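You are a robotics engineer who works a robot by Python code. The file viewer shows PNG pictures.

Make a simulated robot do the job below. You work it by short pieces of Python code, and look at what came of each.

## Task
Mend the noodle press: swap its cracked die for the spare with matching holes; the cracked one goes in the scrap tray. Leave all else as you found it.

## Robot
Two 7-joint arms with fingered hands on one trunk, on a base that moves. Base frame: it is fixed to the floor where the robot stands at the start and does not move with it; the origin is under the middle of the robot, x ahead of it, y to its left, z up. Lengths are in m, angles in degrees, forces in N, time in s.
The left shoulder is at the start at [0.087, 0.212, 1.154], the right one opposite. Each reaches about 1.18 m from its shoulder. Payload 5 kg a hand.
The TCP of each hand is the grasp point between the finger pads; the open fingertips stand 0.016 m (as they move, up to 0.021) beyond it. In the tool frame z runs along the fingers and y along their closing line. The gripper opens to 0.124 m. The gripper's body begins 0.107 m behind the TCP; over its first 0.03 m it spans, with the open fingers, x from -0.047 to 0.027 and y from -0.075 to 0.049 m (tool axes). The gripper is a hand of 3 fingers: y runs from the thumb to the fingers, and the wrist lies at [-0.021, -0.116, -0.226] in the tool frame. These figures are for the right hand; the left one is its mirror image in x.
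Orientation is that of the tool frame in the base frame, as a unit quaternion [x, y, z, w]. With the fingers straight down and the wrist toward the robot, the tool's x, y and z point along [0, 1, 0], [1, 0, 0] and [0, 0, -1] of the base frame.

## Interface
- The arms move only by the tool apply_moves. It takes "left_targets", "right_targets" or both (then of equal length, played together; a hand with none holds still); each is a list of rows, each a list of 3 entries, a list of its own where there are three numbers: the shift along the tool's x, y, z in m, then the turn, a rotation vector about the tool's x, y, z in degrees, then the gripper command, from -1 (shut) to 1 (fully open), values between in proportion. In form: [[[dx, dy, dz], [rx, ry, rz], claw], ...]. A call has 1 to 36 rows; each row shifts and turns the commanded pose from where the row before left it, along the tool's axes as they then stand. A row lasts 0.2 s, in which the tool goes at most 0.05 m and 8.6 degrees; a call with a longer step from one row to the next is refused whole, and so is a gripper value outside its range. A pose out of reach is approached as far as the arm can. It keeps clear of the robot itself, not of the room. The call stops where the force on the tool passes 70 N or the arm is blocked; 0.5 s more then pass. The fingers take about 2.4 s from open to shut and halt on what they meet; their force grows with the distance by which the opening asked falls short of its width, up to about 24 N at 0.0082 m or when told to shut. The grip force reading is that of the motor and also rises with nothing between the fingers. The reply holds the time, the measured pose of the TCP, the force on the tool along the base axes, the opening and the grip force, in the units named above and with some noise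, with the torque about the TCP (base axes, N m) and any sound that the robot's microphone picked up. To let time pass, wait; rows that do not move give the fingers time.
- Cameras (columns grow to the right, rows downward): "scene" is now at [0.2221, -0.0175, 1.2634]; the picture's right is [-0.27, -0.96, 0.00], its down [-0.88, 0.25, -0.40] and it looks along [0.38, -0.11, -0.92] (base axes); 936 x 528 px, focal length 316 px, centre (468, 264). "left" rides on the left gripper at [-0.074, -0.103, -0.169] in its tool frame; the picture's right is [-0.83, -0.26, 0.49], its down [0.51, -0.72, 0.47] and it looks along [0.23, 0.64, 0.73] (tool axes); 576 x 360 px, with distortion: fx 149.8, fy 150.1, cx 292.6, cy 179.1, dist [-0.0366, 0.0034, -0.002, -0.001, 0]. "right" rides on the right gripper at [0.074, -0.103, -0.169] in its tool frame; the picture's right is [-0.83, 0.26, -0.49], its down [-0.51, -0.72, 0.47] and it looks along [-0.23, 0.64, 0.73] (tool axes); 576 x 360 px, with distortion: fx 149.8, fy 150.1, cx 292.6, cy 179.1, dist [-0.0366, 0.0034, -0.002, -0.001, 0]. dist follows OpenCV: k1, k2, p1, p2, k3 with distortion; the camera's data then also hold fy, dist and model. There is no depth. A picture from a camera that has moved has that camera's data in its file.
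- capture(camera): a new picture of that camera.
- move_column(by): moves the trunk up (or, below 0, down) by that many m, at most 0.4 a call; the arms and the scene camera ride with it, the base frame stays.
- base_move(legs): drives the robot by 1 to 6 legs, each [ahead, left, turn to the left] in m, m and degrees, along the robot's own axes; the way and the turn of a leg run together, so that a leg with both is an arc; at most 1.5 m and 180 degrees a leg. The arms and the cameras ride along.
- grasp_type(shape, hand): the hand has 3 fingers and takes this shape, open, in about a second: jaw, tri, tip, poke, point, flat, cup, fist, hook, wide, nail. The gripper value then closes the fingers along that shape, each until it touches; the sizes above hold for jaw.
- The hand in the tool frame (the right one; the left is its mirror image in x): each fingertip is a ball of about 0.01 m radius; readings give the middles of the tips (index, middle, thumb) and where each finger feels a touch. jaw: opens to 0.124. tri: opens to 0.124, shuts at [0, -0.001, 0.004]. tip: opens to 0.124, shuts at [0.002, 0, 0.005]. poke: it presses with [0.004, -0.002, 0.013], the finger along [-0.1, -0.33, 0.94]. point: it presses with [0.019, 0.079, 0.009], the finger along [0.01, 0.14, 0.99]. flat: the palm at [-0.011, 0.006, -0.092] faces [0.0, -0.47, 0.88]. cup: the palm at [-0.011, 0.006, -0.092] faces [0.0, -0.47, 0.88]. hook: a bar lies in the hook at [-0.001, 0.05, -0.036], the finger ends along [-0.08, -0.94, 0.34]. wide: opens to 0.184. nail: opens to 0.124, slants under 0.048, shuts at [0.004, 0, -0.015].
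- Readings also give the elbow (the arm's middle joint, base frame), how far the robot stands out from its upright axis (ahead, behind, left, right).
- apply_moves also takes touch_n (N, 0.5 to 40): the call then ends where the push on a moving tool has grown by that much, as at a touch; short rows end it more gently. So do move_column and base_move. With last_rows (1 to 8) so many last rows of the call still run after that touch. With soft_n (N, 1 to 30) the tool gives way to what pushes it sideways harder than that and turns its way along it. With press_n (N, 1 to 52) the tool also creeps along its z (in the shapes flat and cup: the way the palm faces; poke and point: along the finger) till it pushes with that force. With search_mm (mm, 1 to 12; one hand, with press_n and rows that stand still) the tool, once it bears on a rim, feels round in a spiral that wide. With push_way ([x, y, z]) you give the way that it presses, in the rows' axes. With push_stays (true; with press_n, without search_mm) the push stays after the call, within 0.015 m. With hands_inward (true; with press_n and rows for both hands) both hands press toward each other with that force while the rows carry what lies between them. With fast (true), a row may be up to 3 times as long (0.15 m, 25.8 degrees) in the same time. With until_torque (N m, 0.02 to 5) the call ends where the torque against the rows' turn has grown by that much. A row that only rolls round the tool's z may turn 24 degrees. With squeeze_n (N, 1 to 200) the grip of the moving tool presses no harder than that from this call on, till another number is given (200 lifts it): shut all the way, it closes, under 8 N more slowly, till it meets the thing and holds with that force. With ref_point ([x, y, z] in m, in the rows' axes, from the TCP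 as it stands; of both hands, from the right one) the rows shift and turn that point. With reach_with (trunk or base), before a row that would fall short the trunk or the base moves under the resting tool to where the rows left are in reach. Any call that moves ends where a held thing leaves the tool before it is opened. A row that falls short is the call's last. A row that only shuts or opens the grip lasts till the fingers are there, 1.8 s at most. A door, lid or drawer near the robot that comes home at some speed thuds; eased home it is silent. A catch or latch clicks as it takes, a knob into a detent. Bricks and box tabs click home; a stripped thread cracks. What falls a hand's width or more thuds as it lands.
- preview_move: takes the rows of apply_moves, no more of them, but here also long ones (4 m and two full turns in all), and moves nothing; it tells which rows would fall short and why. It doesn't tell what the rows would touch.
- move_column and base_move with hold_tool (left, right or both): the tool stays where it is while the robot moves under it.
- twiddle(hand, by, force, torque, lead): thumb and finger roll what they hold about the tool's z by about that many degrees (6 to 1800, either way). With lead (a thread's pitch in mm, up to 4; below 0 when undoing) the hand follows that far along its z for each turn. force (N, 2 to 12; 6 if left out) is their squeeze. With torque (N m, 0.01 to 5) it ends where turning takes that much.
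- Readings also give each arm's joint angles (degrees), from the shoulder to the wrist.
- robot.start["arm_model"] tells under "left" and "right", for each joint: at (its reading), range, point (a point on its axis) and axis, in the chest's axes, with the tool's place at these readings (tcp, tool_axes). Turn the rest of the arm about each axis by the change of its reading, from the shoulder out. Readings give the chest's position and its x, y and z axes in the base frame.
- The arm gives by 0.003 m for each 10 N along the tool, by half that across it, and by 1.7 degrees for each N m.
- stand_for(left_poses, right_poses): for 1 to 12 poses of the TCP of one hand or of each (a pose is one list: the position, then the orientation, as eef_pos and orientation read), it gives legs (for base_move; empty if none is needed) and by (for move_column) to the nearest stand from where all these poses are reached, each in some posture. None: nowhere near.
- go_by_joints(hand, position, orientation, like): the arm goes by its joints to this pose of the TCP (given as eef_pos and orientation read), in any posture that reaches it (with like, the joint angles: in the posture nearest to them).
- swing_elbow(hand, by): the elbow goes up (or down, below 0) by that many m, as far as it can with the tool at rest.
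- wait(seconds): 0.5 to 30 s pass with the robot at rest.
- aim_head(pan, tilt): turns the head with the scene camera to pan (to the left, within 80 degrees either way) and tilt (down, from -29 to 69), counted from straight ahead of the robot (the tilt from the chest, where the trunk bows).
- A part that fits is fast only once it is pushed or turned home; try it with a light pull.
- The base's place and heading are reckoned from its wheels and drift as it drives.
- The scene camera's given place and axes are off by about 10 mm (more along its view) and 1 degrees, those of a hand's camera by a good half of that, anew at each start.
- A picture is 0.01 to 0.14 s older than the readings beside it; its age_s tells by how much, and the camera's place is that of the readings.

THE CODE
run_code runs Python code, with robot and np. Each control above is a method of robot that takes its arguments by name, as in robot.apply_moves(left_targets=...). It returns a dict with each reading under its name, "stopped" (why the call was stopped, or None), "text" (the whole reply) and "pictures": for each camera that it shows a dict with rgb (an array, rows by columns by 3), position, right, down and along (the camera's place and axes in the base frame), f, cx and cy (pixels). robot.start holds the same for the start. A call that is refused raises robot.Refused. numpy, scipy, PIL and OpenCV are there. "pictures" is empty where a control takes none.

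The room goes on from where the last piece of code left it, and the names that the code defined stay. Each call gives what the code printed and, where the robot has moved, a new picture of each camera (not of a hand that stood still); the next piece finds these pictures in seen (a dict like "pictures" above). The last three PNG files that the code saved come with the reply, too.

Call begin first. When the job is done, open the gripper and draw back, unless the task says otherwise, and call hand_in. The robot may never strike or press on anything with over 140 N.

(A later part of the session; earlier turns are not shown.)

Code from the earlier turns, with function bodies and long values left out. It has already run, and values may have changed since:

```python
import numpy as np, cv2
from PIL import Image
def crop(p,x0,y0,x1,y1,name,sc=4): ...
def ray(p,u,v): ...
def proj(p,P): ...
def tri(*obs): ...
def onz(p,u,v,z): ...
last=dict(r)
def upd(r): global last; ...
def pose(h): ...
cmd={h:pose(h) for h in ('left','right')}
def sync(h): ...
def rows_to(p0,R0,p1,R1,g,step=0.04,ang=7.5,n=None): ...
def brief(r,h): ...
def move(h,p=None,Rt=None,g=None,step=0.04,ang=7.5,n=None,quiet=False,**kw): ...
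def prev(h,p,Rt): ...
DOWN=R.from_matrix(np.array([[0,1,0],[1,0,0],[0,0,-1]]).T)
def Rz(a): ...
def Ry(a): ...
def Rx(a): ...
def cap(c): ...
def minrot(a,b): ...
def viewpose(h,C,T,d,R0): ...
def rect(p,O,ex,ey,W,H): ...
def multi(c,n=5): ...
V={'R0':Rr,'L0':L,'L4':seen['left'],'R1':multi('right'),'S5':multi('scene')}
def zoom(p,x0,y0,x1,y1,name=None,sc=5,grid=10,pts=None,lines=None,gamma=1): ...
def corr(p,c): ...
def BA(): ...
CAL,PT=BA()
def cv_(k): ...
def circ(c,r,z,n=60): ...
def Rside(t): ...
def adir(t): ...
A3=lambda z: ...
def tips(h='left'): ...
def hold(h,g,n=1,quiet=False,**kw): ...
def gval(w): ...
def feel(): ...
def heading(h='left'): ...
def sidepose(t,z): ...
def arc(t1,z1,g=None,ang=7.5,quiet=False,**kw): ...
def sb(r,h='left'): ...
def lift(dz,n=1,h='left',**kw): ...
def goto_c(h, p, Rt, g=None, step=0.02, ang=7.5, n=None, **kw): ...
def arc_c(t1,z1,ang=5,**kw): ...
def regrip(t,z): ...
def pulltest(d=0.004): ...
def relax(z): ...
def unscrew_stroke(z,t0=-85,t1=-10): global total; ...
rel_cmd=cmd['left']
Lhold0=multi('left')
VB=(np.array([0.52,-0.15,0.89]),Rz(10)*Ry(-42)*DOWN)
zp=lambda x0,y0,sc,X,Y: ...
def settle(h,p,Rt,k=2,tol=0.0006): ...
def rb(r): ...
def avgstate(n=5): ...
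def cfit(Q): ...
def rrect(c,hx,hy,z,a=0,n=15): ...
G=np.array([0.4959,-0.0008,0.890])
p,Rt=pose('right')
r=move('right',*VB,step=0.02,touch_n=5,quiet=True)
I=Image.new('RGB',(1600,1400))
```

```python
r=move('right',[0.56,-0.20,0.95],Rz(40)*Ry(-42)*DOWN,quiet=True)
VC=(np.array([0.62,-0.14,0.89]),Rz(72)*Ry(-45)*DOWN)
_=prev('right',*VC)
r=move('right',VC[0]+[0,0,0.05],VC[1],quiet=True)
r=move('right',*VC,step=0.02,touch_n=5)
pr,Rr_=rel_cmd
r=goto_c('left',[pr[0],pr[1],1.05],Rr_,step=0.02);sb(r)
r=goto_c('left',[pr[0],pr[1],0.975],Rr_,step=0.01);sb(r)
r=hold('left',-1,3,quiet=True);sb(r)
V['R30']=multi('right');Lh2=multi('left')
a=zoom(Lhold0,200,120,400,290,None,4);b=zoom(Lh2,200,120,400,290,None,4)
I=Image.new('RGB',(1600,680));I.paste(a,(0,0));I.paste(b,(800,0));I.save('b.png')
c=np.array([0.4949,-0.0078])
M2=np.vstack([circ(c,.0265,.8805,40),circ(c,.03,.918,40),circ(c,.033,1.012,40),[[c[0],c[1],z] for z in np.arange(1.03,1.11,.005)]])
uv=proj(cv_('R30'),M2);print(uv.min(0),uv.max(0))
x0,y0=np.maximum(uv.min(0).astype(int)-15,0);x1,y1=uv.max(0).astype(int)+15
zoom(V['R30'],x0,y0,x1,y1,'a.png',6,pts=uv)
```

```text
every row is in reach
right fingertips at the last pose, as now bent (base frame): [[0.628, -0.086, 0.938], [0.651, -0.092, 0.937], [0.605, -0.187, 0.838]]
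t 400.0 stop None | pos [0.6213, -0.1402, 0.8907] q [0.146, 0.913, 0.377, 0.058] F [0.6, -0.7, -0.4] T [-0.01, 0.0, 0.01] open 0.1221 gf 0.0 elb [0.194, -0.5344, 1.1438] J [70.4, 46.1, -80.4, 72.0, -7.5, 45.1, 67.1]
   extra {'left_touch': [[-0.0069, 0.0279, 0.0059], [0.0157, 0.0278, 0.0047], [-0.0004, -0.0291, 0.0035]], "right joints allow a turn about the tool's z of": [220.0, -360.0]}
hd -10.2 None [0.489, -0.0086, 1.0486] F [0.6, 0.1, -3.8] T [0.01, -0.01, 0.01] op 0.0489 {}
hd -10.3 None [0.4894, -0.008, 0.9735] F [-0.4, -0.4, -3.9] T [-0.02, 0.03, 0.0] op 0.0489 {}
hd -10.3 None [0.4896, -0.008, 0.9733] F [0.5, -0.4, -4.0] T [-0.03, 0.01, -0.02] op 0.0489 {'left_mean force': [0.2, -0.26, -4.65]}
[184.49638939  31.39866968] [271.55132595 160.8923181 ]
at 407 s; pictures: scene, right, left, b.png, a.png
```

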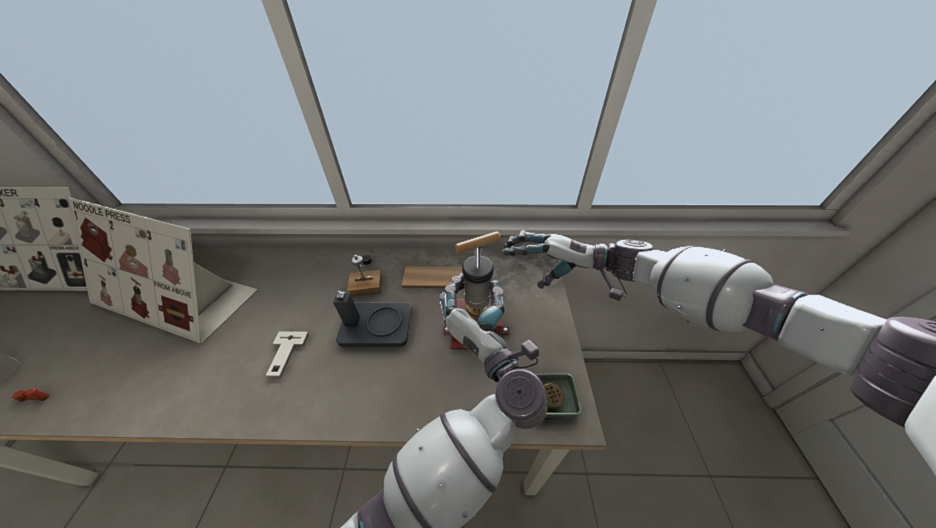

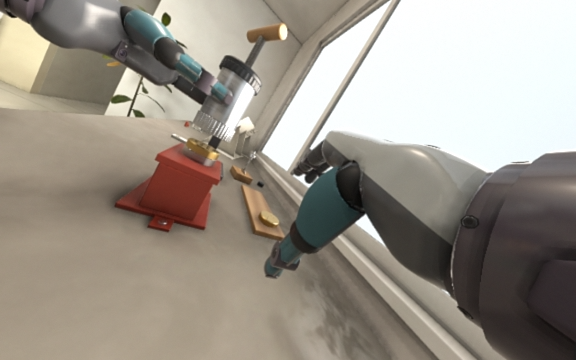

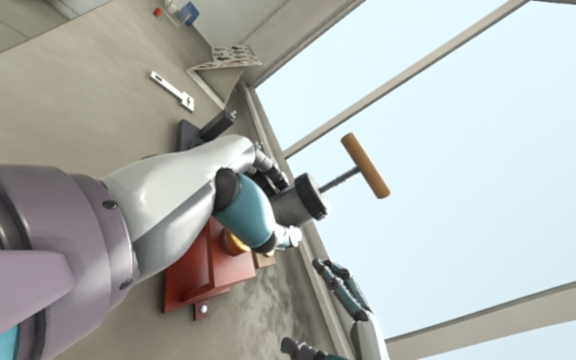

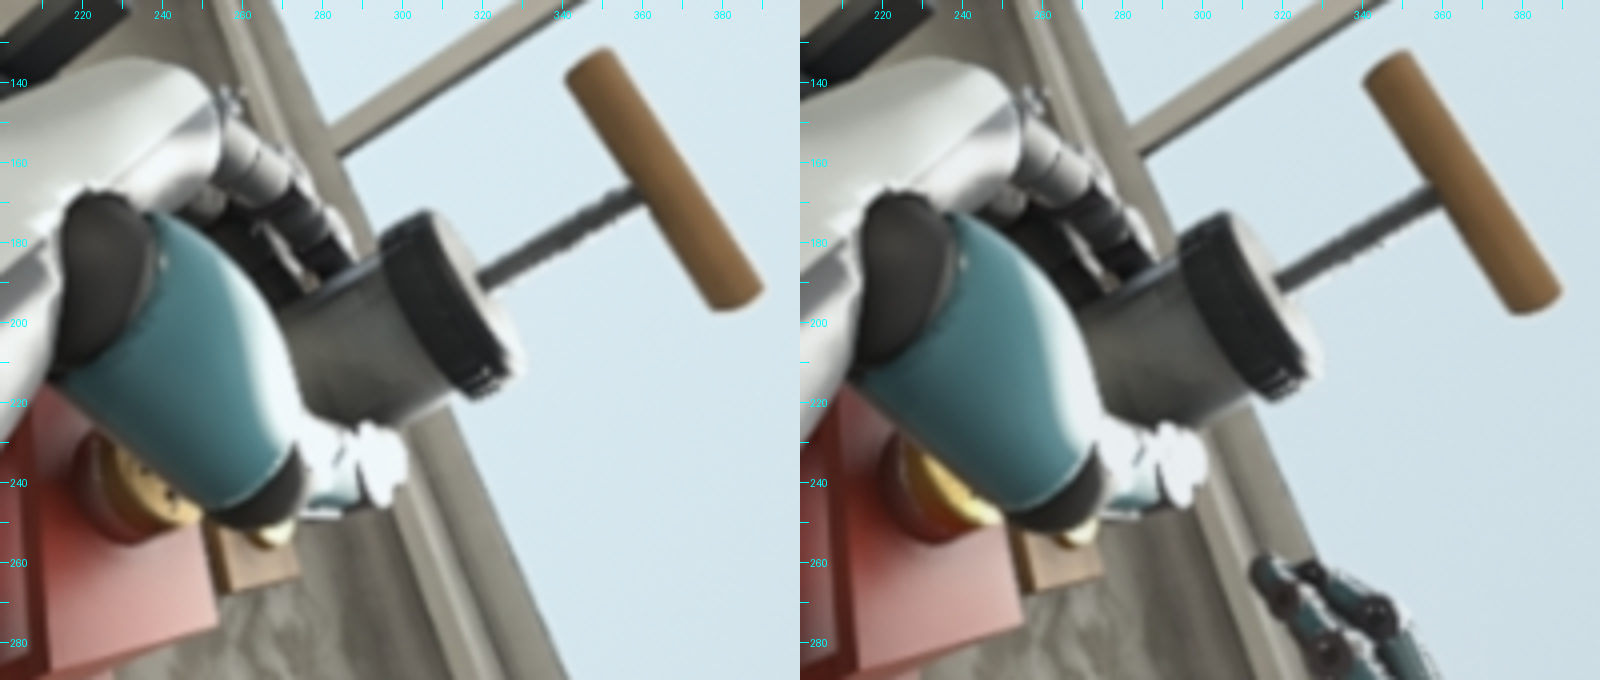

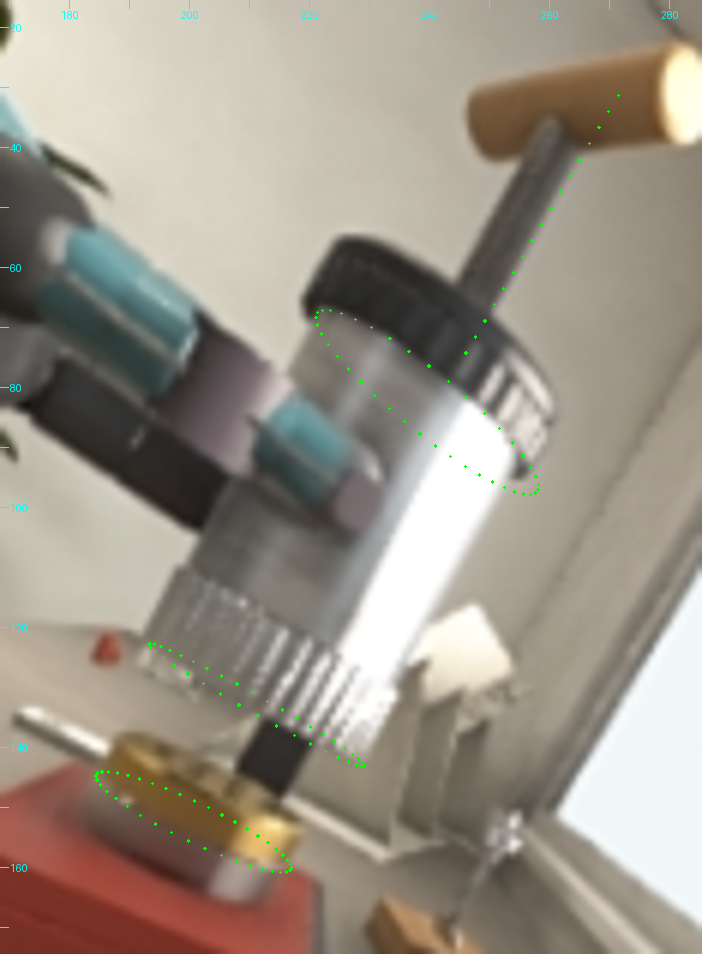

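```python
tgt=np.array([0.4918,-0.0075])
RL=Rside(-10)
r=move('left',[*tgt,0.952],RL,step=0.004,quiet=True);sb(r)
settle('left',[*tgt,0.952],RL,4);sb(last)
sync('left')
for z in (0.947,0.943,0.939,0.935,0.931,0.927):
    p,Rt=cmd['left']
    r=goto_c('left',[p[0],p[1],z],Rt,step=0.001,touch_n=3);sb(r)
    if r['stopped']:break
r=hold('left',-1,3,quiet=True);sb(r)
V['R31']=multi('right');zoom(V['R31'],165,40,285,190,'a.png',7)
```

```text
hd -10.3 None [0.4923, -0.0087, 0.954] F [-0.3, 0.1, -4.3] T [0.02, -0.01, -0.02] op 0.0489 {}
hd -10.4 None [0.4913, -0.0067, 0.9522] F [-0.1, -0.2, -4.8] T [0.04, -0.01, 0.03] op 0.0489 {'left_mean force': [0.12, -0.27, -4.09]}
hd -10.4 None [0.4932, -0.0069, 0.9471] F [0.0, 0.2, -3.3] T [0.04, 0.08, -0.01] op 0.0489 {}
hd -10.4 None [0.4933, -0.0074, 0.9433] F [-0.5, -0.1, -3.5] T [0.04, 0.01, -0.04] op 0.0489 {}
hd -10.4 None [0.4926, -0.0069, 0.938] F [-0.4, 0.1, -4.2] T [0.02, 0.02, -0.03] op 0.0489 {}
hd -10.4 stopped in row 4 (left hand): the force on the tool changed by as much as was asked; the commanded pose now lies on the row's line, as far along as the tool got [0.4921, -0.0056, 0.9361] F [1.6, 0.5, -2.5] T [0.09, 0.04, 0.0] op 0.0488 {'stopped in row 4 (left hand)': "the force on the tool changed by as much as was asked; the commanded pose now lies on the row's line, as far along as the tool got"}
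hd -10.4 None [0.4921, -0.0056, 0.9362] F [0.4, 0.8, -4.5] T [0.08, -0.01, -0.02] op 0.0488 {'left_mean force': [-0.1, 0.33, -3.31]}
at 418 s; pictures: scene, left, a.png
```

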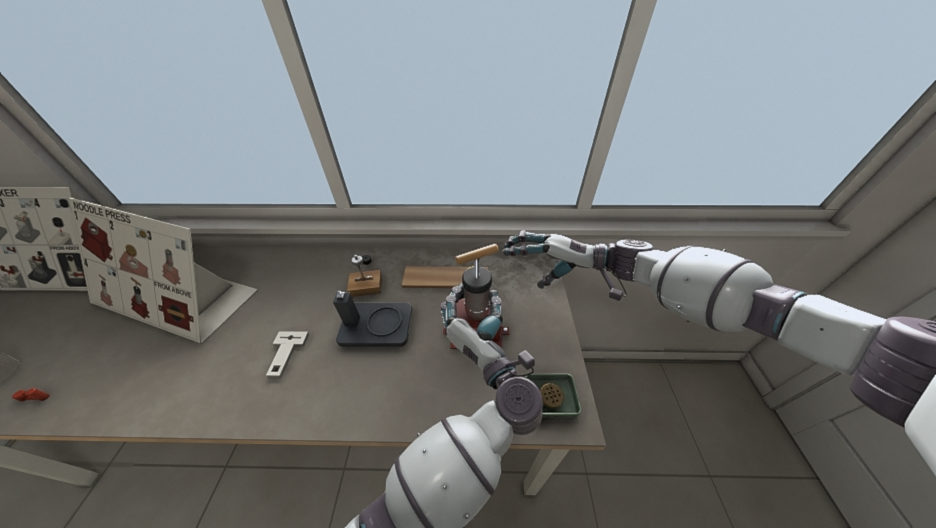

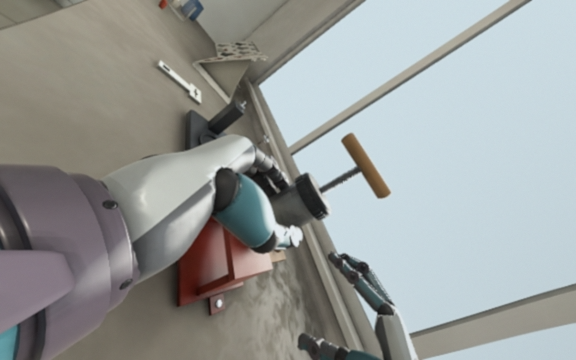

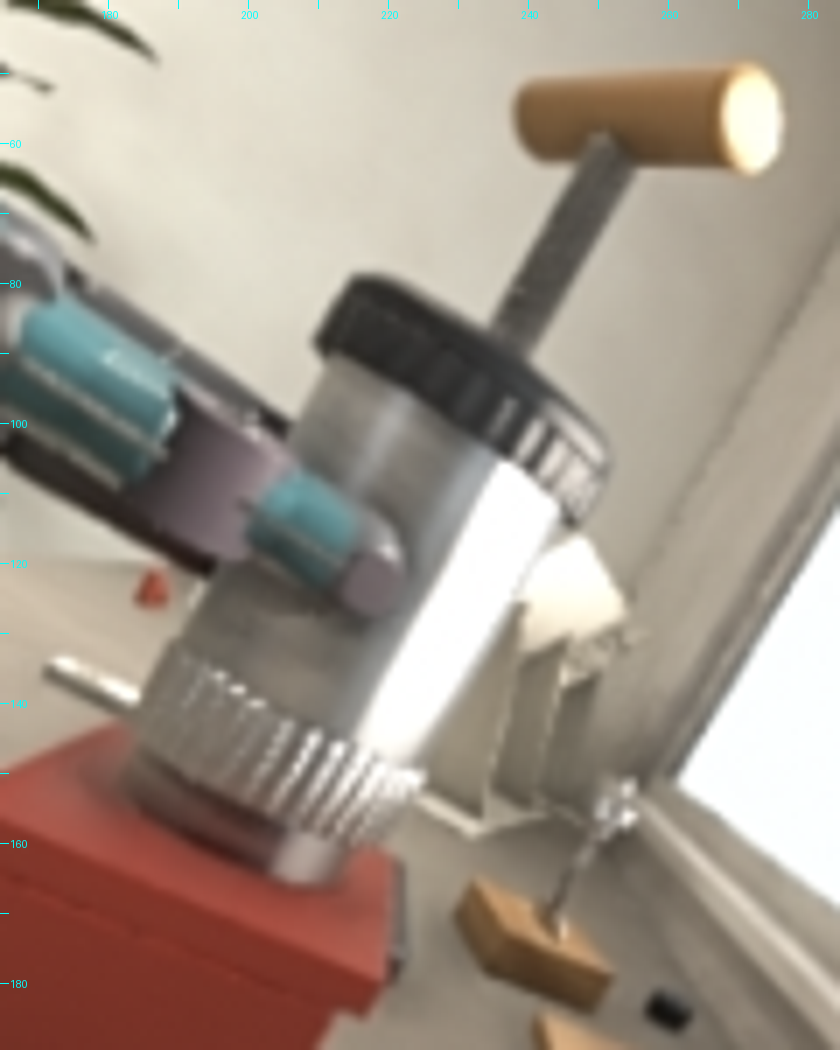

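```python
p,Rt=cmd['left']
r=goto_c('left',p+[0.0002,0.0007,0],Rt,n=2);sb(r)
for z in (0.933,0.930,0.927,0.924):
    p,Rt=cmd['left']
    r=goto_c('left',[p[0],p[1],z],Rt,step=0.001,touch_n=5);sb(r)
    if r['stopped'] or r['left_ft_force'][2]>1:break
r=hold('left',-1,3,quiet=True);sb(r)
V['R32']=multi('right');zoom(V['R32'],165,40,285,190,'a.png',7)
```

```text
hd -10.4 None [0.4921, -0.0056, 0.9362] F [0.0, 0.9, -3.8] T [0.08, 0.02, -0.03] op 0.0488 {}
hd -10.3 stopped in row 4 (left hand): the force on the tool changed by as much as was asked; the commanded pose now lies on the row's line, as far along as the tool got [0.4921, -0.0061, 0.9376] F [-0.8, 0.1, -1.1] T [0.08, 0.02, 0.03] op 0.0485 {'stopped in row 4 (left hand)': "the force on the tool changed by as much as was asked; the commanded pose now lies on the row's line, as far along as the tool got"}
hd -10.3 None [0.4921, -0.0063, 0.9378] F [0.4, -0.2, -1.8] T [0.05, 0.04, -0.03] op 0.0485 {'left_mean force': [-0.15, -0.33, -1.75]}
at 421 s; pictures: scene, a.png
```

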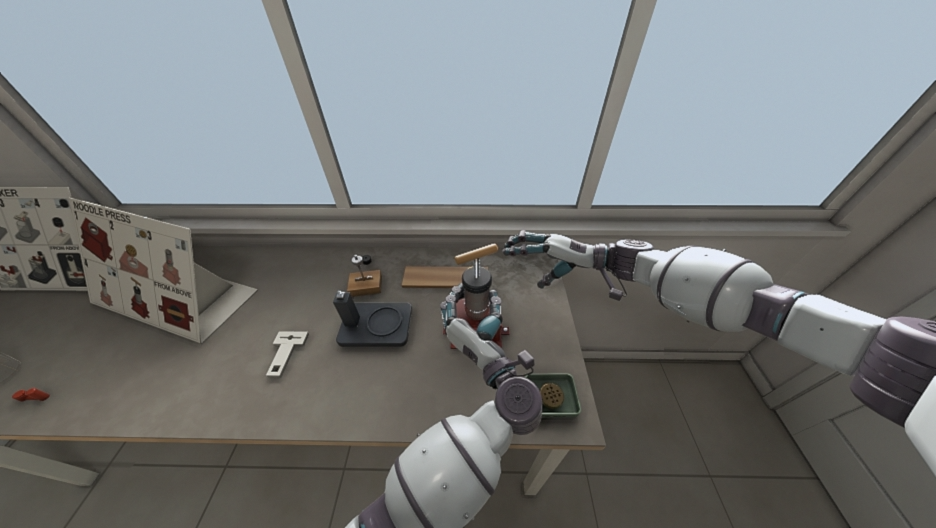

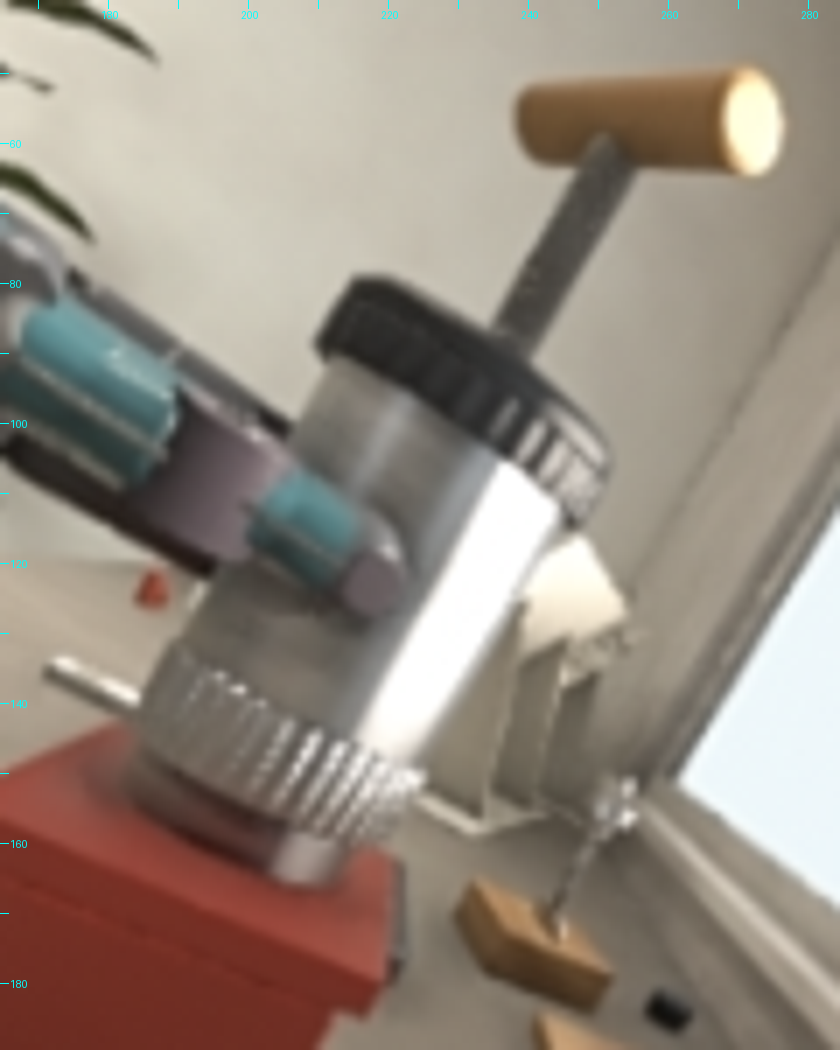

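```python
def meanF(n=4):
    r=hold('left',-1,n,quiet=True);return np.array(r['left_mean force'])
sync('left');p,Rt=cmd['left']
r=goto_c('left',p+[0,0,0.0025],Rt,n=2);print(meanF(),last['left_eef_pos'])
pc,Rt=cmd['left']
for d in ([0,1,0],[0,-1,0],[1,0,0],[-1,0,0]):
    print('dir',d)
    for k in range(1,6):
        r=goto_c('left',pc+np.array(d)*0.001*k,Rt,n=1);F=meanF(3)
        print('  ',k,last['left_eef_pos'],F,last['left_wrist_torque'])
        if -F@d>1.8:break
    r=goto_c('left',pc,Rt,n=3)
print(meanF(),last['left_eef_pos'])
```

```text
[-0.46 -0.16 -4.77] [0.4925, -0.0065, 0.9374]
dir [0, 1, 0]
   1 [0.492, -0.004, 0.9379] [-0.23 -0.13 -4.15] [-0.03, 0.04, -0.03]
   2 [0.4915, -0.0044, 0.9381] [-0.39  0.11 -4.46] [0.01, 0.04, -0.01]
   3 [0.4909, -0.0038, 0.9373] [-0.15 -1.01 -4.06] [-0.08, 0.02, 0.02]
   4 [0.4909, -0.0034, 0.9375] [-0.53 -1.86 -4.81] [-0.11, 0.02, 0.02]
dir [0, -1, 0]
   1 [0.4911, -0.0069, 0.9393] [-0.02  0.12 -4.3 ] [0.04, 0.04, -0.03]
   2 [0.4928, -0.0081, 0.9382] [-0.35  0.72 -4.67] [0.04, 0.01, -0.01]
   3 [0.4928, -0.007, 0.9372] [-0.5   1.33 -4.67] [0.06, 0.02, -0.03]
   4 [0.4924, -0.009, 0.9372] [-0.51  2.37 -4.94] [0.1, 0.05, 0.0]
dir [1, 0, 0]
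   1 [0.4936, -0.005, 0.9384] [-0.28  0.01 -4.81] [0.03, 0.08, 0.03]
   2 [0.4936, -0.005, 0.9384] [-0.63  0.03 -4.44] [-0.01, 0.06, -0.01]
   3 [0.4948, -0.0056, 0.9374] [-1.32 -0.29 -5.28] [-0.03, 0.09, 0.0]
   4 [0.4955, -0.0051, 0.9369] [-2.31 -0.38 -5.1 ] [-0.01, 0.09, -0.01]
dir [-1, 0, 0]
   1 [0.4926, -0.0064, 0.9389] [ 0.03 -0.21 -4.26] [-0.01, 0.0, 0.0]
   2 [0.4909, -0.0054, 0.9387] [-0.3  -0.11 -4.22] [0.04, -0.01, -0.01]
   3 [0.4906, -0.0057, 0.9383] [ 0.61  0.09 -4.31] [-0.03, -0.02, 0.0]
   4 [0.4883, -0.0056, 0.938] [ 0.37 -0.05 -4.06] [0.0, 0.03, 0.0]
   5 [0.4874, -0.0066, 0.9393] [ 0.96  0.1  -4.36] [0.02, -0.04, -0.01]
[-0.82  0.1  -4.4 ] [0.4917, -0.0045, 0.9392]
at 448 s; pictures: scene
```

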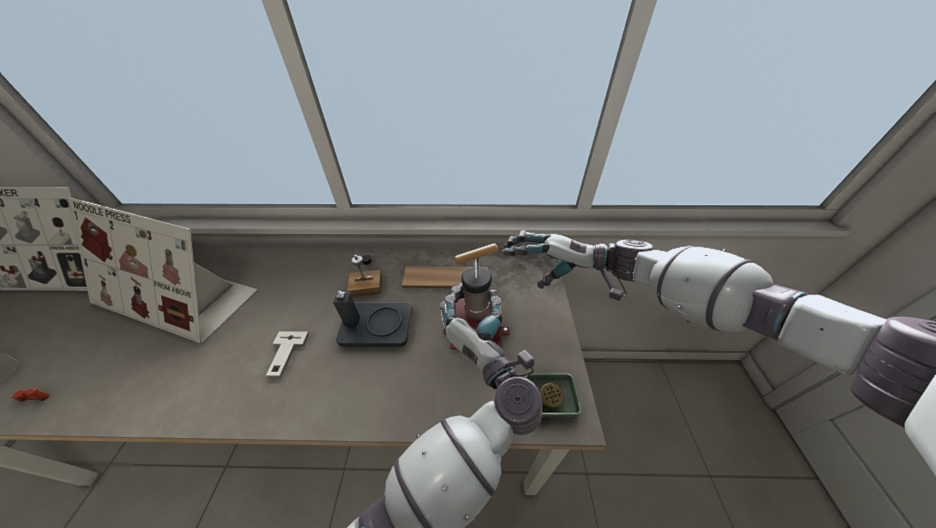

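```python
r=goto_c('left',pc+[-0.0017,0.0003,0],Rt,n=2);print(meanF(),last['left_eef_pos'])
p,Rt=cmd['left']
for dz in (0.002,0.004,0.006,0.008,0.010,0.012,0.014):
    r=goto_c('left',p-[0,0,dz],Rt,step=0.001);F=meanF(3);print(dz,last['left_eef_pos'],F,last['left_wrist_torque'],{k:v for k,v in r.items() if 'sound' in k or 'hear' in k})
    if F[2]>0.5:break
V['R33']=multi('right');zoom(V['R33'],165,40,285,190,'a.png',7)
```

```text
[-0.05  0.14 -4.54] [0.4903, -0.0055, 0.9389]
0.002 [0.4881, -0.0051, 0.9358] [ 0.11  0.37 -3.61] [0.0, 0.01, -0.02] {}
0.004 [0.4897, -0.0067, 0.9347] [-0.44 -0.3  -2.  ] [0.0, -0.03, 0.04] {}
0.006 [0.4906, -0.0055, 0.9319] [ 0.26  0.01 -4.58] [0.0, -0.02, 0.05] {}
0.008 [0.4893, -0.0053, 0.9304] [-0.11  0.45 -4.25] [-0.02, 0.01, 0.04] {}
0.01 [0.4913, -0.0057, 0.93] [ 2.73 -0.1   1.42] [0.02, 0.04, 0.02] {}
at 458 s; pictures: scene, left, a.png
```

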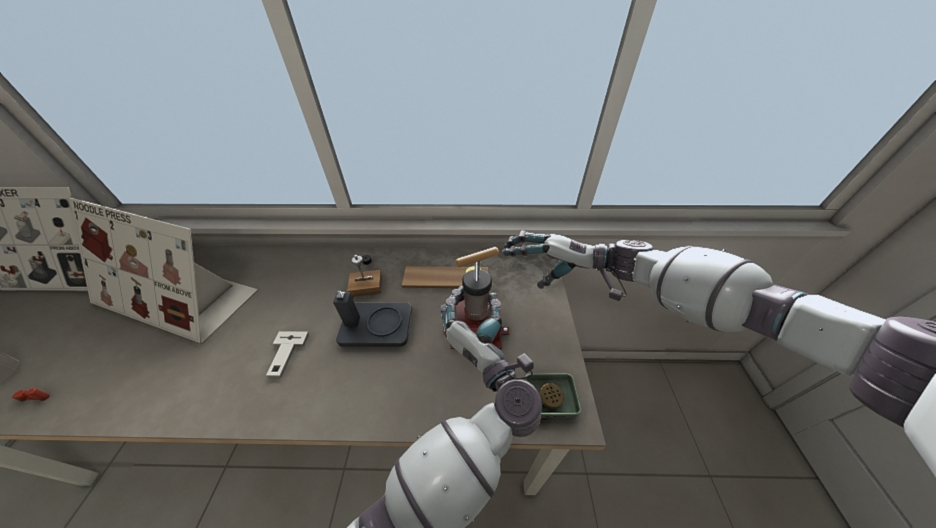

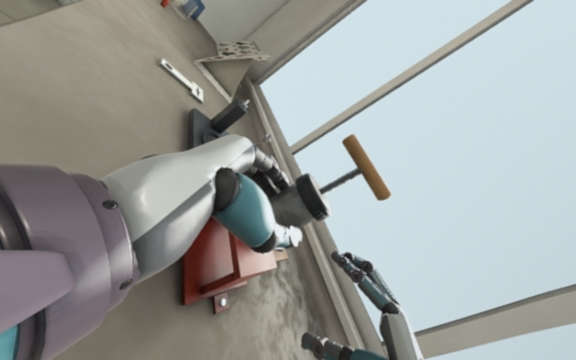

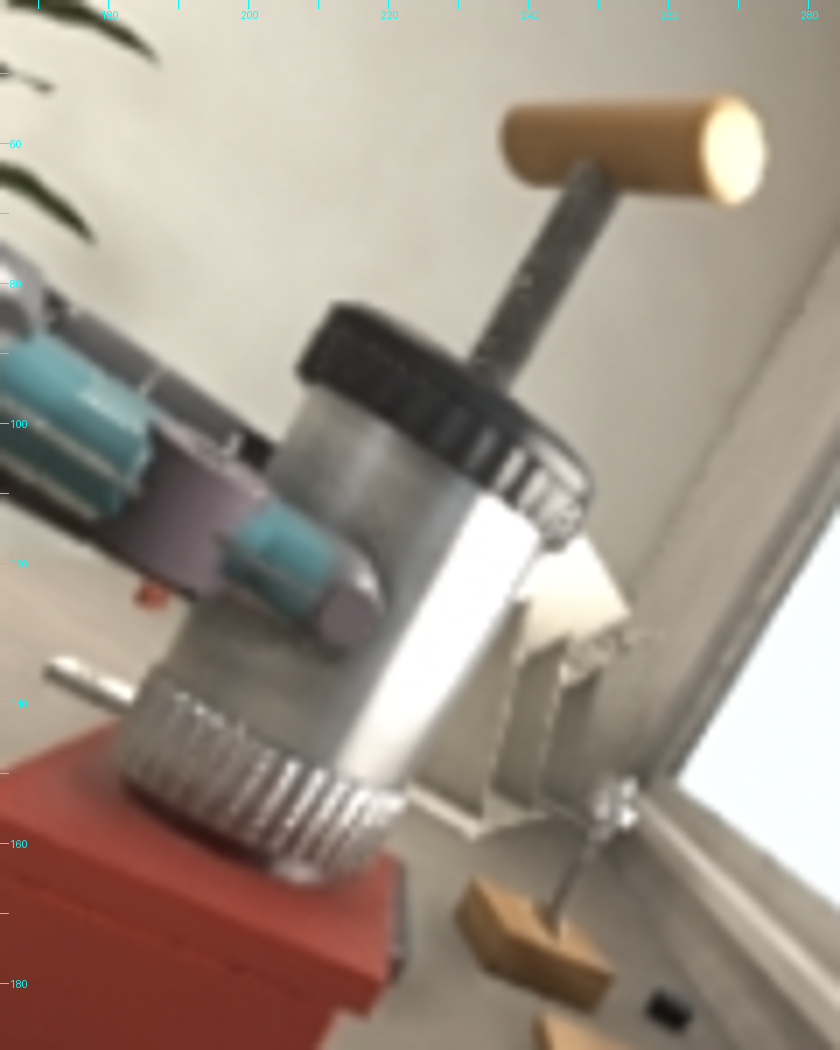

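```python
ax=np.array([0.4946,-0.0072])
zc=cmd['left'][0][2];print(cmd['left'][0])
tin=0
for t in (-20,-30,-40,-55,-70,-85):
    zc-=0.0001
    r=arc_c(t,zc,ang=3.4,until_torque=0.35);sb(r)
    if r['stopped']:break
tin=-10-heading();print(tin)
V['R34']=multi('right');zoom(V['R34'],165,40,285,190,'a.png',7)
```

```text
[ 0.4904 -0.006   0.9303]
hd -20.0 None [0.4917, -0.0052, 0.9299] F [1.4, 0.3, 1.1] T [0.01, 0.01, 0.03] op 0.049 {}
hd -29.7 None [0.4924, -0.0058, 0.9287] F [3.4, 1.3, 1.0] T [0.08, -0.03, 0.03] op 0.0492 {}
hd -39.8 None [0.4928, -0.0054, 0.9285] F [2.1, 1.3, 1.8] T [0.02, -0.06, 0.05] op 0.0494 {}
hd -54.9 None [0.4933, -0.0041, 0.929] F [1.3, 1.3, 0.4] T [0.02, -0.04, 0.07] op 0.0494 {}
hd -69.7 None [0.4942, -0.0042, 0.9293] F [1.4, -0.1, 0.2] T [-0.02, -0.03, 0.07] op 0.0494 {}
hd -85.0 None [0.4952, -0.002, 0.9282] F [3.8, -1.8, -1.2] T [-0.05, 0.0, 0.05] op 0.0495 {}
74.95684384994087
at 465 s; pictures: scene, left, a.png
```

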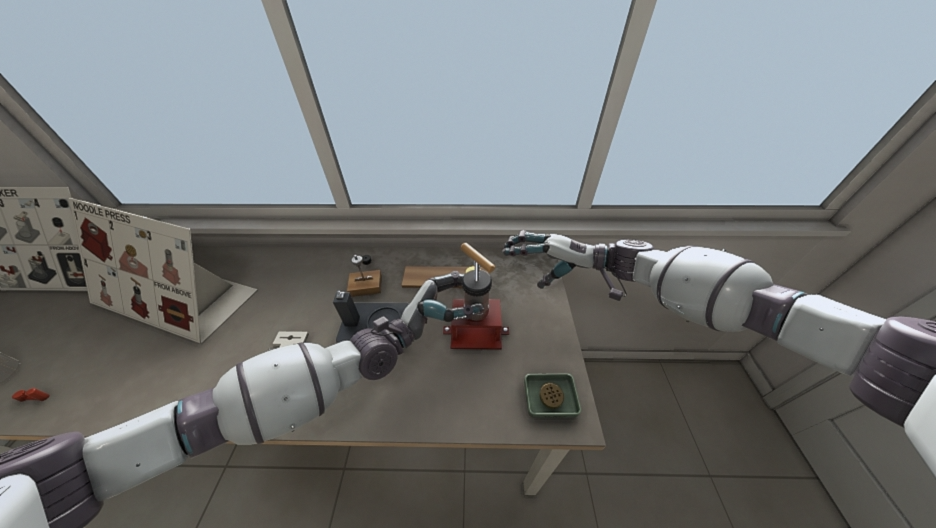

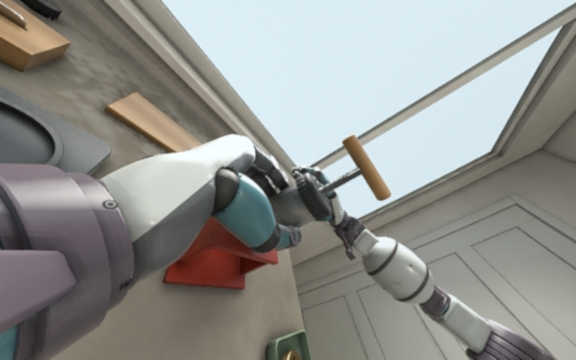

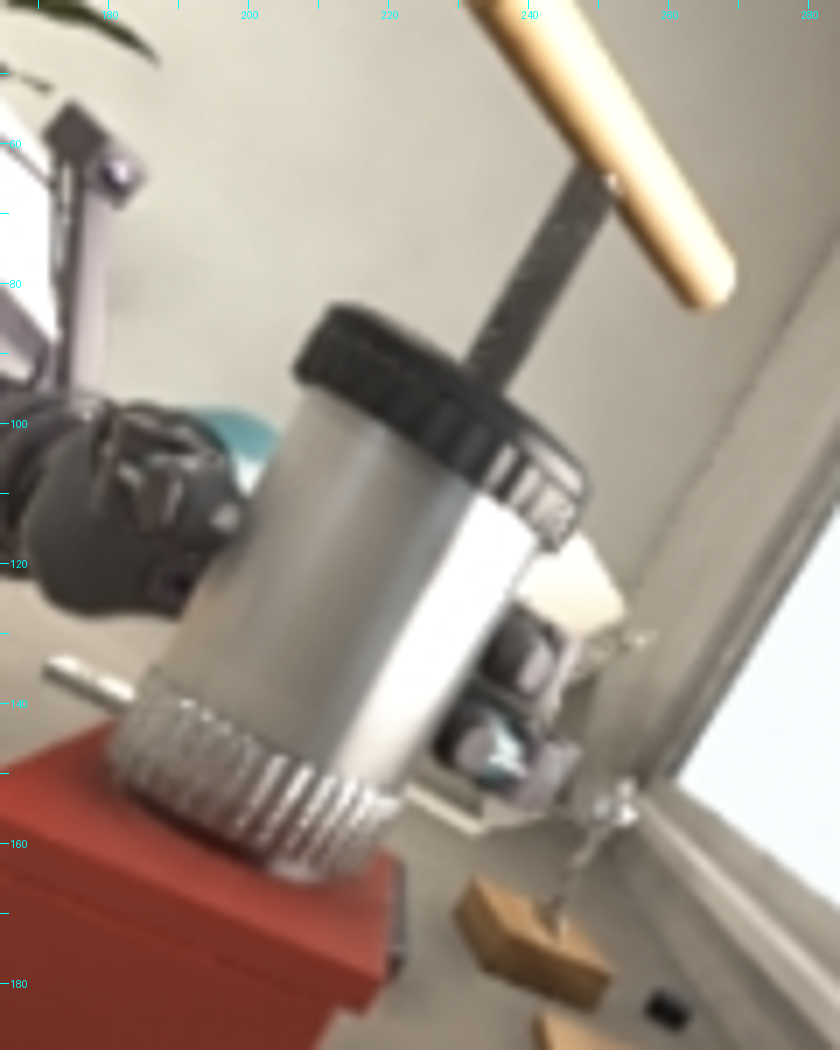

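```python
p,Rt=cmd['left']
for dz in (0.002,0.004,0.006):
    r=goto_c('left',p+[0,0,dz],Rt,n=2);F=meanF(3);print(dz,last['left_eef_pos'],F)
    if F[2]<-8:break
r=goto_c('left',p,Rt,n=3);print(meanF(),last['left_eef_pos'])
```

```text
0.002 [0.4953, -0.0021, 0.9286] [ 3.25 -0.34 -4.42]
0.004 [0.4946, -0.0039, 0.9304] [ 3.52 -0.43 -7.43]
0.006 [0.4952, -0.0029, 0.9303] [ -0.82   0.19 -16.85]
[ 2.5   0.23 -0.63] [0.4943, -0.0034, 0.9282]
at 471 s; pictures: scene
```

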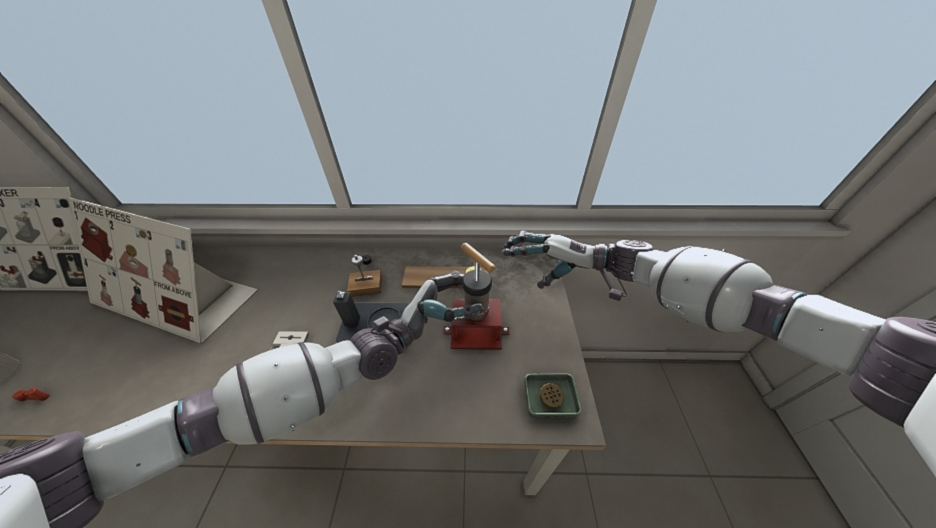

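```python
ax=np.array([0.4948,-0.0075])
def screw_stroke(z,t0=-10,t1=-85,lim=0.35,nseg=3):
    global tin
    regrip(t0,z)
    h0=heading()
    ok=True
    for t in np.linspace(t0,t1,nseg+1)[1:]:
        r=arc_c(t,z-0.0008,ang=4.2,until_torque=lim);print('  %.0f'%(tin+h0-heading()),end=' ');sb(r)
        if r['stopped'] or r['left_wrist_torque'][2]>lim: ok=False;break
    tin+=h0-heading()
    return ok
zc=0.927
for k in range(4):
    ok=screw_stroke(zc);zc-=0.0006
    if not ok:break
V['R35']=multi('right');zoom(V['R35'],165,40,285,190,'a.png',7)
```

```text
hd -10.2 None [0.4914, -0.0061, 0.9272] F [2.1, 1.7, 0.8] T [0.01, -0.01, -0.04] op 0.0507 {'left_mean force': [1.14, 2.14, 0.0]}
mid [ 0.0016 -0.001   0.0036] [ 0.4948 -0.0077  0.9256]
  100 hd -35.0 None [0.4921, -0.0056, 0.9261] F [1.2, 0.3, 1.3] T [0.07, 0.0, 0.02] op 0.0499 {}
  125 hd -59.9 None [0.4938, -0.0037, 0.9254] F [3.2, 0.7, 1.9] T [0.03, -0.02, 0.04] op 0.0498 {}
  149 hd -84.7 None [0.4953, -0.0041, 0.9257] F [2.3, 0.4, 1.3] T [-0.01, -0.01, 0.08] op 0.049 {}
hd -9.8 None [0.4934, -0.0055, 0.9267] F [3.2, 0.3, 1.3] T [0.07, 0.0, 0.04] op 0.0502 {'left_mean force': [2.93, 1.08, 0.76]}
mid [ 0.002  -0.0017  0.0047] [ 0.4978 -0.008   0.9247]
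  174 hd -34.9 None [0.4932, -0.0045, 0.925] F [4.8, 2.2, 4.6] T [0.13, -0.06, 0.06] op 0.0502 {}
  200 hd -60.0 None [0.4944, -0.0053, 0.9254] F [5.9, 1.4, 4.5] T [0.01, -0.05, 0.05] op 0.0495 {}
  224 hd -84.6 None [0.4955, -0.0049, 0.9265] F [5.6, -2.7, 2.4] T [-0.03, -0.02, 0.03] op 0.0493 {}
hd -9.7 None [0.4928, -0.0068, 0.9277] F [-0.2, 0.4, 0.4] T [-0.01, -0.01, 0.0] op 0.0507 {'left_mean force': [0.35, 0.77, -0.48]}
mid [ 0.002  -0.0004  0.0039] [ 0.4966 -0.0079  0.9257]
  249 hd -34.8 None [0.4935, -0.0056, 0.9257] F [2.9, -0.1, 3.0] T [-0.03, 0.0, 0.03] op 0.0498 {}
  274 hd -59.7 None [0.4932, -0.0052, 0.9259] F [2.2, -2.7, 3.4] T [-0.01, 0.04, 0.03] op 0.0493 {}
  299 hd -85.0 None [0.496, -0.0037, 0.9268] F [1.8, -1.7, 2.6] T [0.02, 0.03, 0.07] op 0.0491 {}
hd -9.7 None [0.4929, -0.0048, 0.9254] F [0.2, 0.1, 0.2] T [0.07, -0.05, -0.01] op 0.0496 {'left_mean force': [0.38, 0.11, 0.59]}
mid [ 0.0023 -0.0017  0.0046] [ 0.4971 -0.0073  0.9231]
  325 hd -35.2 None [0.4931, -0.0056, 0.9246] F [4.1, 5.5, 0.3] T [0.04, 0.02, 0.09] op 0.0489 {}
  350 hd -60.2 None [0.494, -0.0051, 0.9238] F [3.4, 3.1, 0.3] T [-0.05, 0.05, 0.04] op 0.0489 {}
  375 hd -85.1 None [0.4955, -0.0051, 0.9242] F [5.3, 1.1, 0.3] T [-0.02, 0.05, 0.0] op 0.0489 {}
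at 524 s; pictures: scene, left, a.png
```

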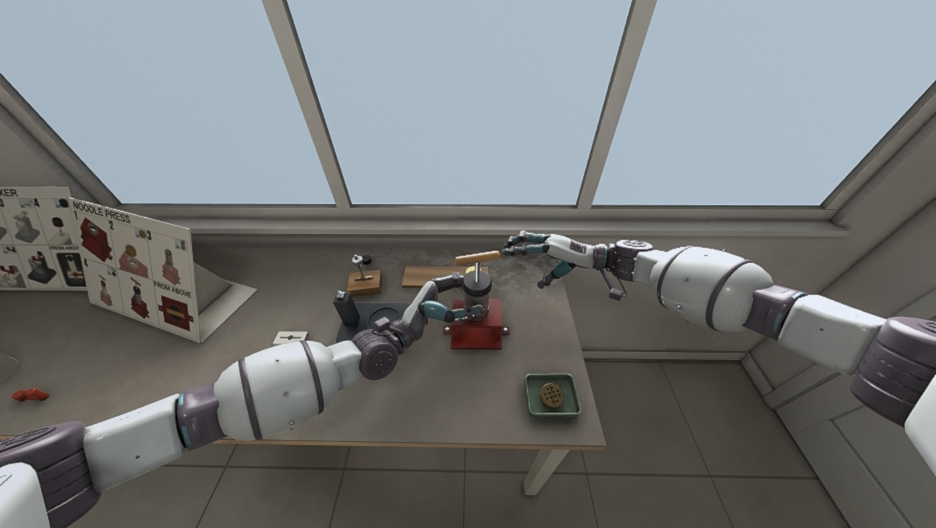

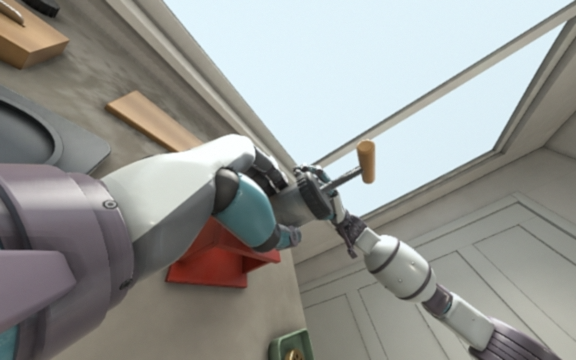

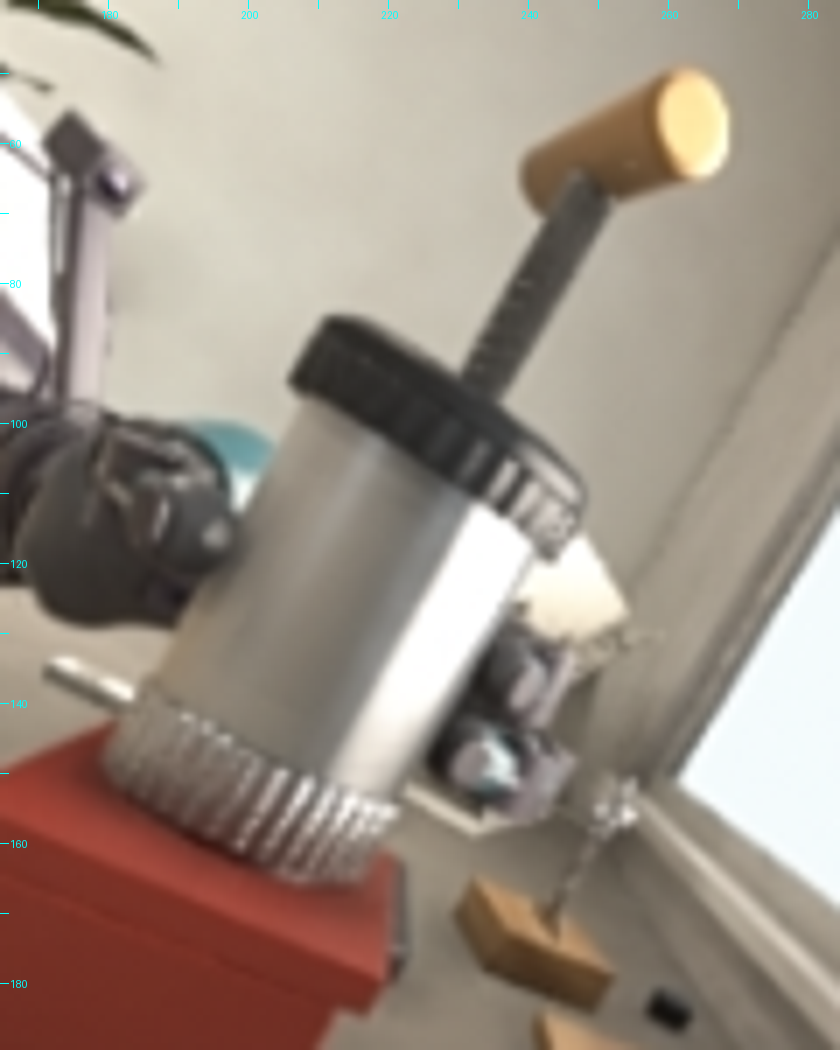

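```python
for k in range(4):
    ok=screw_stroke(zc,lim=0.25);zc-=0.0006
    if not ok:break
print(tin)
```

```text
hd -10.3 None [0.4906, -0.0067, 0.926] F [0.8, 2.8, 0.6] T [0.08, 0.0, -0.03] op 0.0512 {'left_mean force': [0.75, 2.43, 1.16]}
mid [ 0.0024 -0.0007  0.0036] [ 0.494  -0.008   0.9236]
  399 hd -34.7 None [0.4928, -0.0051, 0.9238] F [-1.3, 2.7, 5.0] T [0.0, 0.05, 0.04] op 0.0502 {}
  424 hd -59.8 None [0.4931, -0.0039, 0.9241] F [0.9, 2.2, 4.6] T [-0.01, 0.03, 0.12] op 0.0499 {}
  450 hd -85.0 None [0.4948, -0.0038, 0.9232] F [1.4, 1.0, 4.6] T [0.0, -0.07, 0.05] op 0.0494 {}
hd -10.1 None [0.494, -0.004, 0.9246] F [2.1, -0.1, 0.9] T [-0.05, 0.02, 0.03] op 0.0491 {'left_mean force': [0.79, -0.45, 0.05]}
mid [ 0.0014 -0.0017  0.004 ] [ 0.4976 -0.0064  0.9232]
  474 hd -34.7 None [0.4946, -0.0057, 0.9244] F [6.5, 0.1, 0.2] T [0.0, 0.04, 0.02] op 0.0485 {}
  499 hd -59.6 None [0.4947, -0.0056, 0.9232] F [8.4, -1.8, -0.4] T [0.02, -0.02, 0.03] op 0.0473 {}
  524 hd -84.8 None [0.4956, -0.0067, 0.923] F [7.2, -3.3, 0.0] T [0.01, 0.02, 0.05] op 0.0472 {}
hd -10.0 None [0.4926, -0.0061, 0.9241] F [0.8, 2.4, 0.1] T [-0.05, 0.04, -0.03] op 0.0495 {'left_mean force': [0.23, 1.18, -0.1]}
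mid [ 0.0014 -0.0012  0.0049] [ 0.4973 -0.0081  0.9227]
  549 hd -34.8 None [0.4929, -0.0056, 0.9233] F [3.8, 1.2, 3.0] T [0.04, 0.0, 0.06] op 0.0487 {}
  574 hd -59.8 None [0.4934, -0.0059, 0.9222] F [4.9, 0.4, 1.8] T [-0.05, 0.12, 0.04] op 0.0487 {}
  599 hd -85.0 None [0.4936, -0.0039, 0.9216] F [4.6, -0.7, 2.8] T [-0.03, 0.06, 0.05] op 0.0488 {}
hd -9.8 None [0.4945, -0.0067, 0.922] F [1.8, 1.4, -0.4] T [-0.02, 0.03, -0.01] op 0.0501 {'left_mean force': [1.8, 1.08, 0.61]}
mid [ 0.0015 -0.0013  0.0039] [ 0.4981 -0.0087  0.9205]
  624 hd -34.9 None [0.4934, -0.004, 0.9222] F [5.9, -2.1, 0.7] T [-0.01, 0.06, 0.07] op 0.049 {}
  649 hd -60.0 None [0.4957, -0.0046, 0.9212] F [5.7, -2.8, -0.1] T [-0.03, 0.01, 0.02] op 0.0486 {}
  674 hd -85.1 None [0.4952, -0.0053, 0.9231] F [6.1, -3.8, -0.4] T [-0.03, 0.0, 0.05] op 0.049 {}
674.4725093522728
at 582 s; pictures: scene
```

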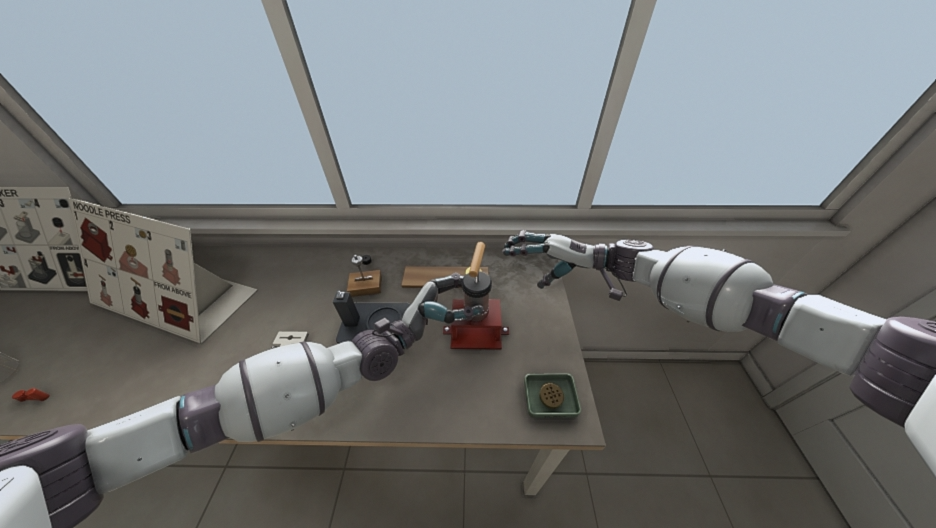

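```python
def handle_angle():
    p=multi('scene',2);q=corr(p,CAL['S'])
    im=p['rgb'].astype(int)
    img=rect(q,[0.56,0.06,1.045],[0,-0.13,0],[-0.13,0,0],130,130).astype(int)
    m=(img[...,0]-img[...,2]>55)&(img[...,0]>110)&(img[...,1]>0.62*img[...,0])
    return img,m
regrip(-10,zc)
h0=heading();tin0=tin
def tq(n=4):
    return np.mean([hold('left',-1,1,quiet=True)['left_wrist_torque'][2] for i in range(n)])
for t in list(np.arange(-20,-86,-5)):
    r=arc_c(t,zc-0.0005,ang=2.5,until_torque=0.5);T=tq(2);print('%.0f T=%.2f'%(tin0+h0-heading(),T),end=' ');sb(r)
    if r['stopped'] or T>0.3:break
tin=tin0+h0-heading()
```

```text
hd -9.9 None [0.491, -0.0065, 0.9238] F [1.6, 1.8, 2.1] T [0.05, -0.01, 0.05] op 0.052 {'left_mean force': [0.92, 0.69, 0.54]}
mid [0.0019 0.0003 0.004 ] [ 0.495  -0.0069  0.9219]
685 T=0.02 hd -20.5 None [0.4904, -0.006, 0.9232] F [1.2, 2.7, 5.5] T [0.1, -0.03, 0.0] op 0.0515 {}
690 T=0.03 hd -25.0 None [0.4904, -0.0056, 0.9232] F [1.7, -0.3, 7.1] T [0.04, -0.05, -0.01] op 0.0512 {}
695 T=0.08 hd -30.2 None [0.4902, -0.0058, 0.9225] F [1.0, 2.5, 6.4] T [0.05, -0.04, 0.0] op 0.0512 {}
700 T=0.04 hd -35.0 None [0.4903, -0.0056, 0.9225] F [2.4, 1.9, 5.1] T [-0.01, -0.06, 0.06] op 0.0512 {}
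705 T=0.08 hd -40.2 None [0.4905, -0.0053, 0.9224] F [3.1, 1.8, 6.3] T [0.02, -0.02, 0.09] op 0.0513 {}
709 T=0.16 hd -44.9 None [0.4913, -0.0044, 0.9226] F [1.5, 1.8, 5.4] T [-0.04, 0.06, 0.15] op 0.0507 {}
714 T=0.23 hd -49.8 None [0.4915, -0.0041, 0.9224] F [3.0, 1.5, 5.8] T [-0.1, 0.04, 0.23] op 0.0501 {}
719 T=0.30 hd -54.7 None [0.4925, -0.0039, 0.9222] F [3.7, 2.1, 5.3] T [-0.05, 0.05, 0.28] op 0.05 {}
724 T=0.34 hd -59.6 None [0.4927, -0.0037, 0.9221] F [2.5, 1.6, 5.4] T [-0.06, 0.03, 0.38] op 0.05 {}
at 604 s; pictures: scene, left
```

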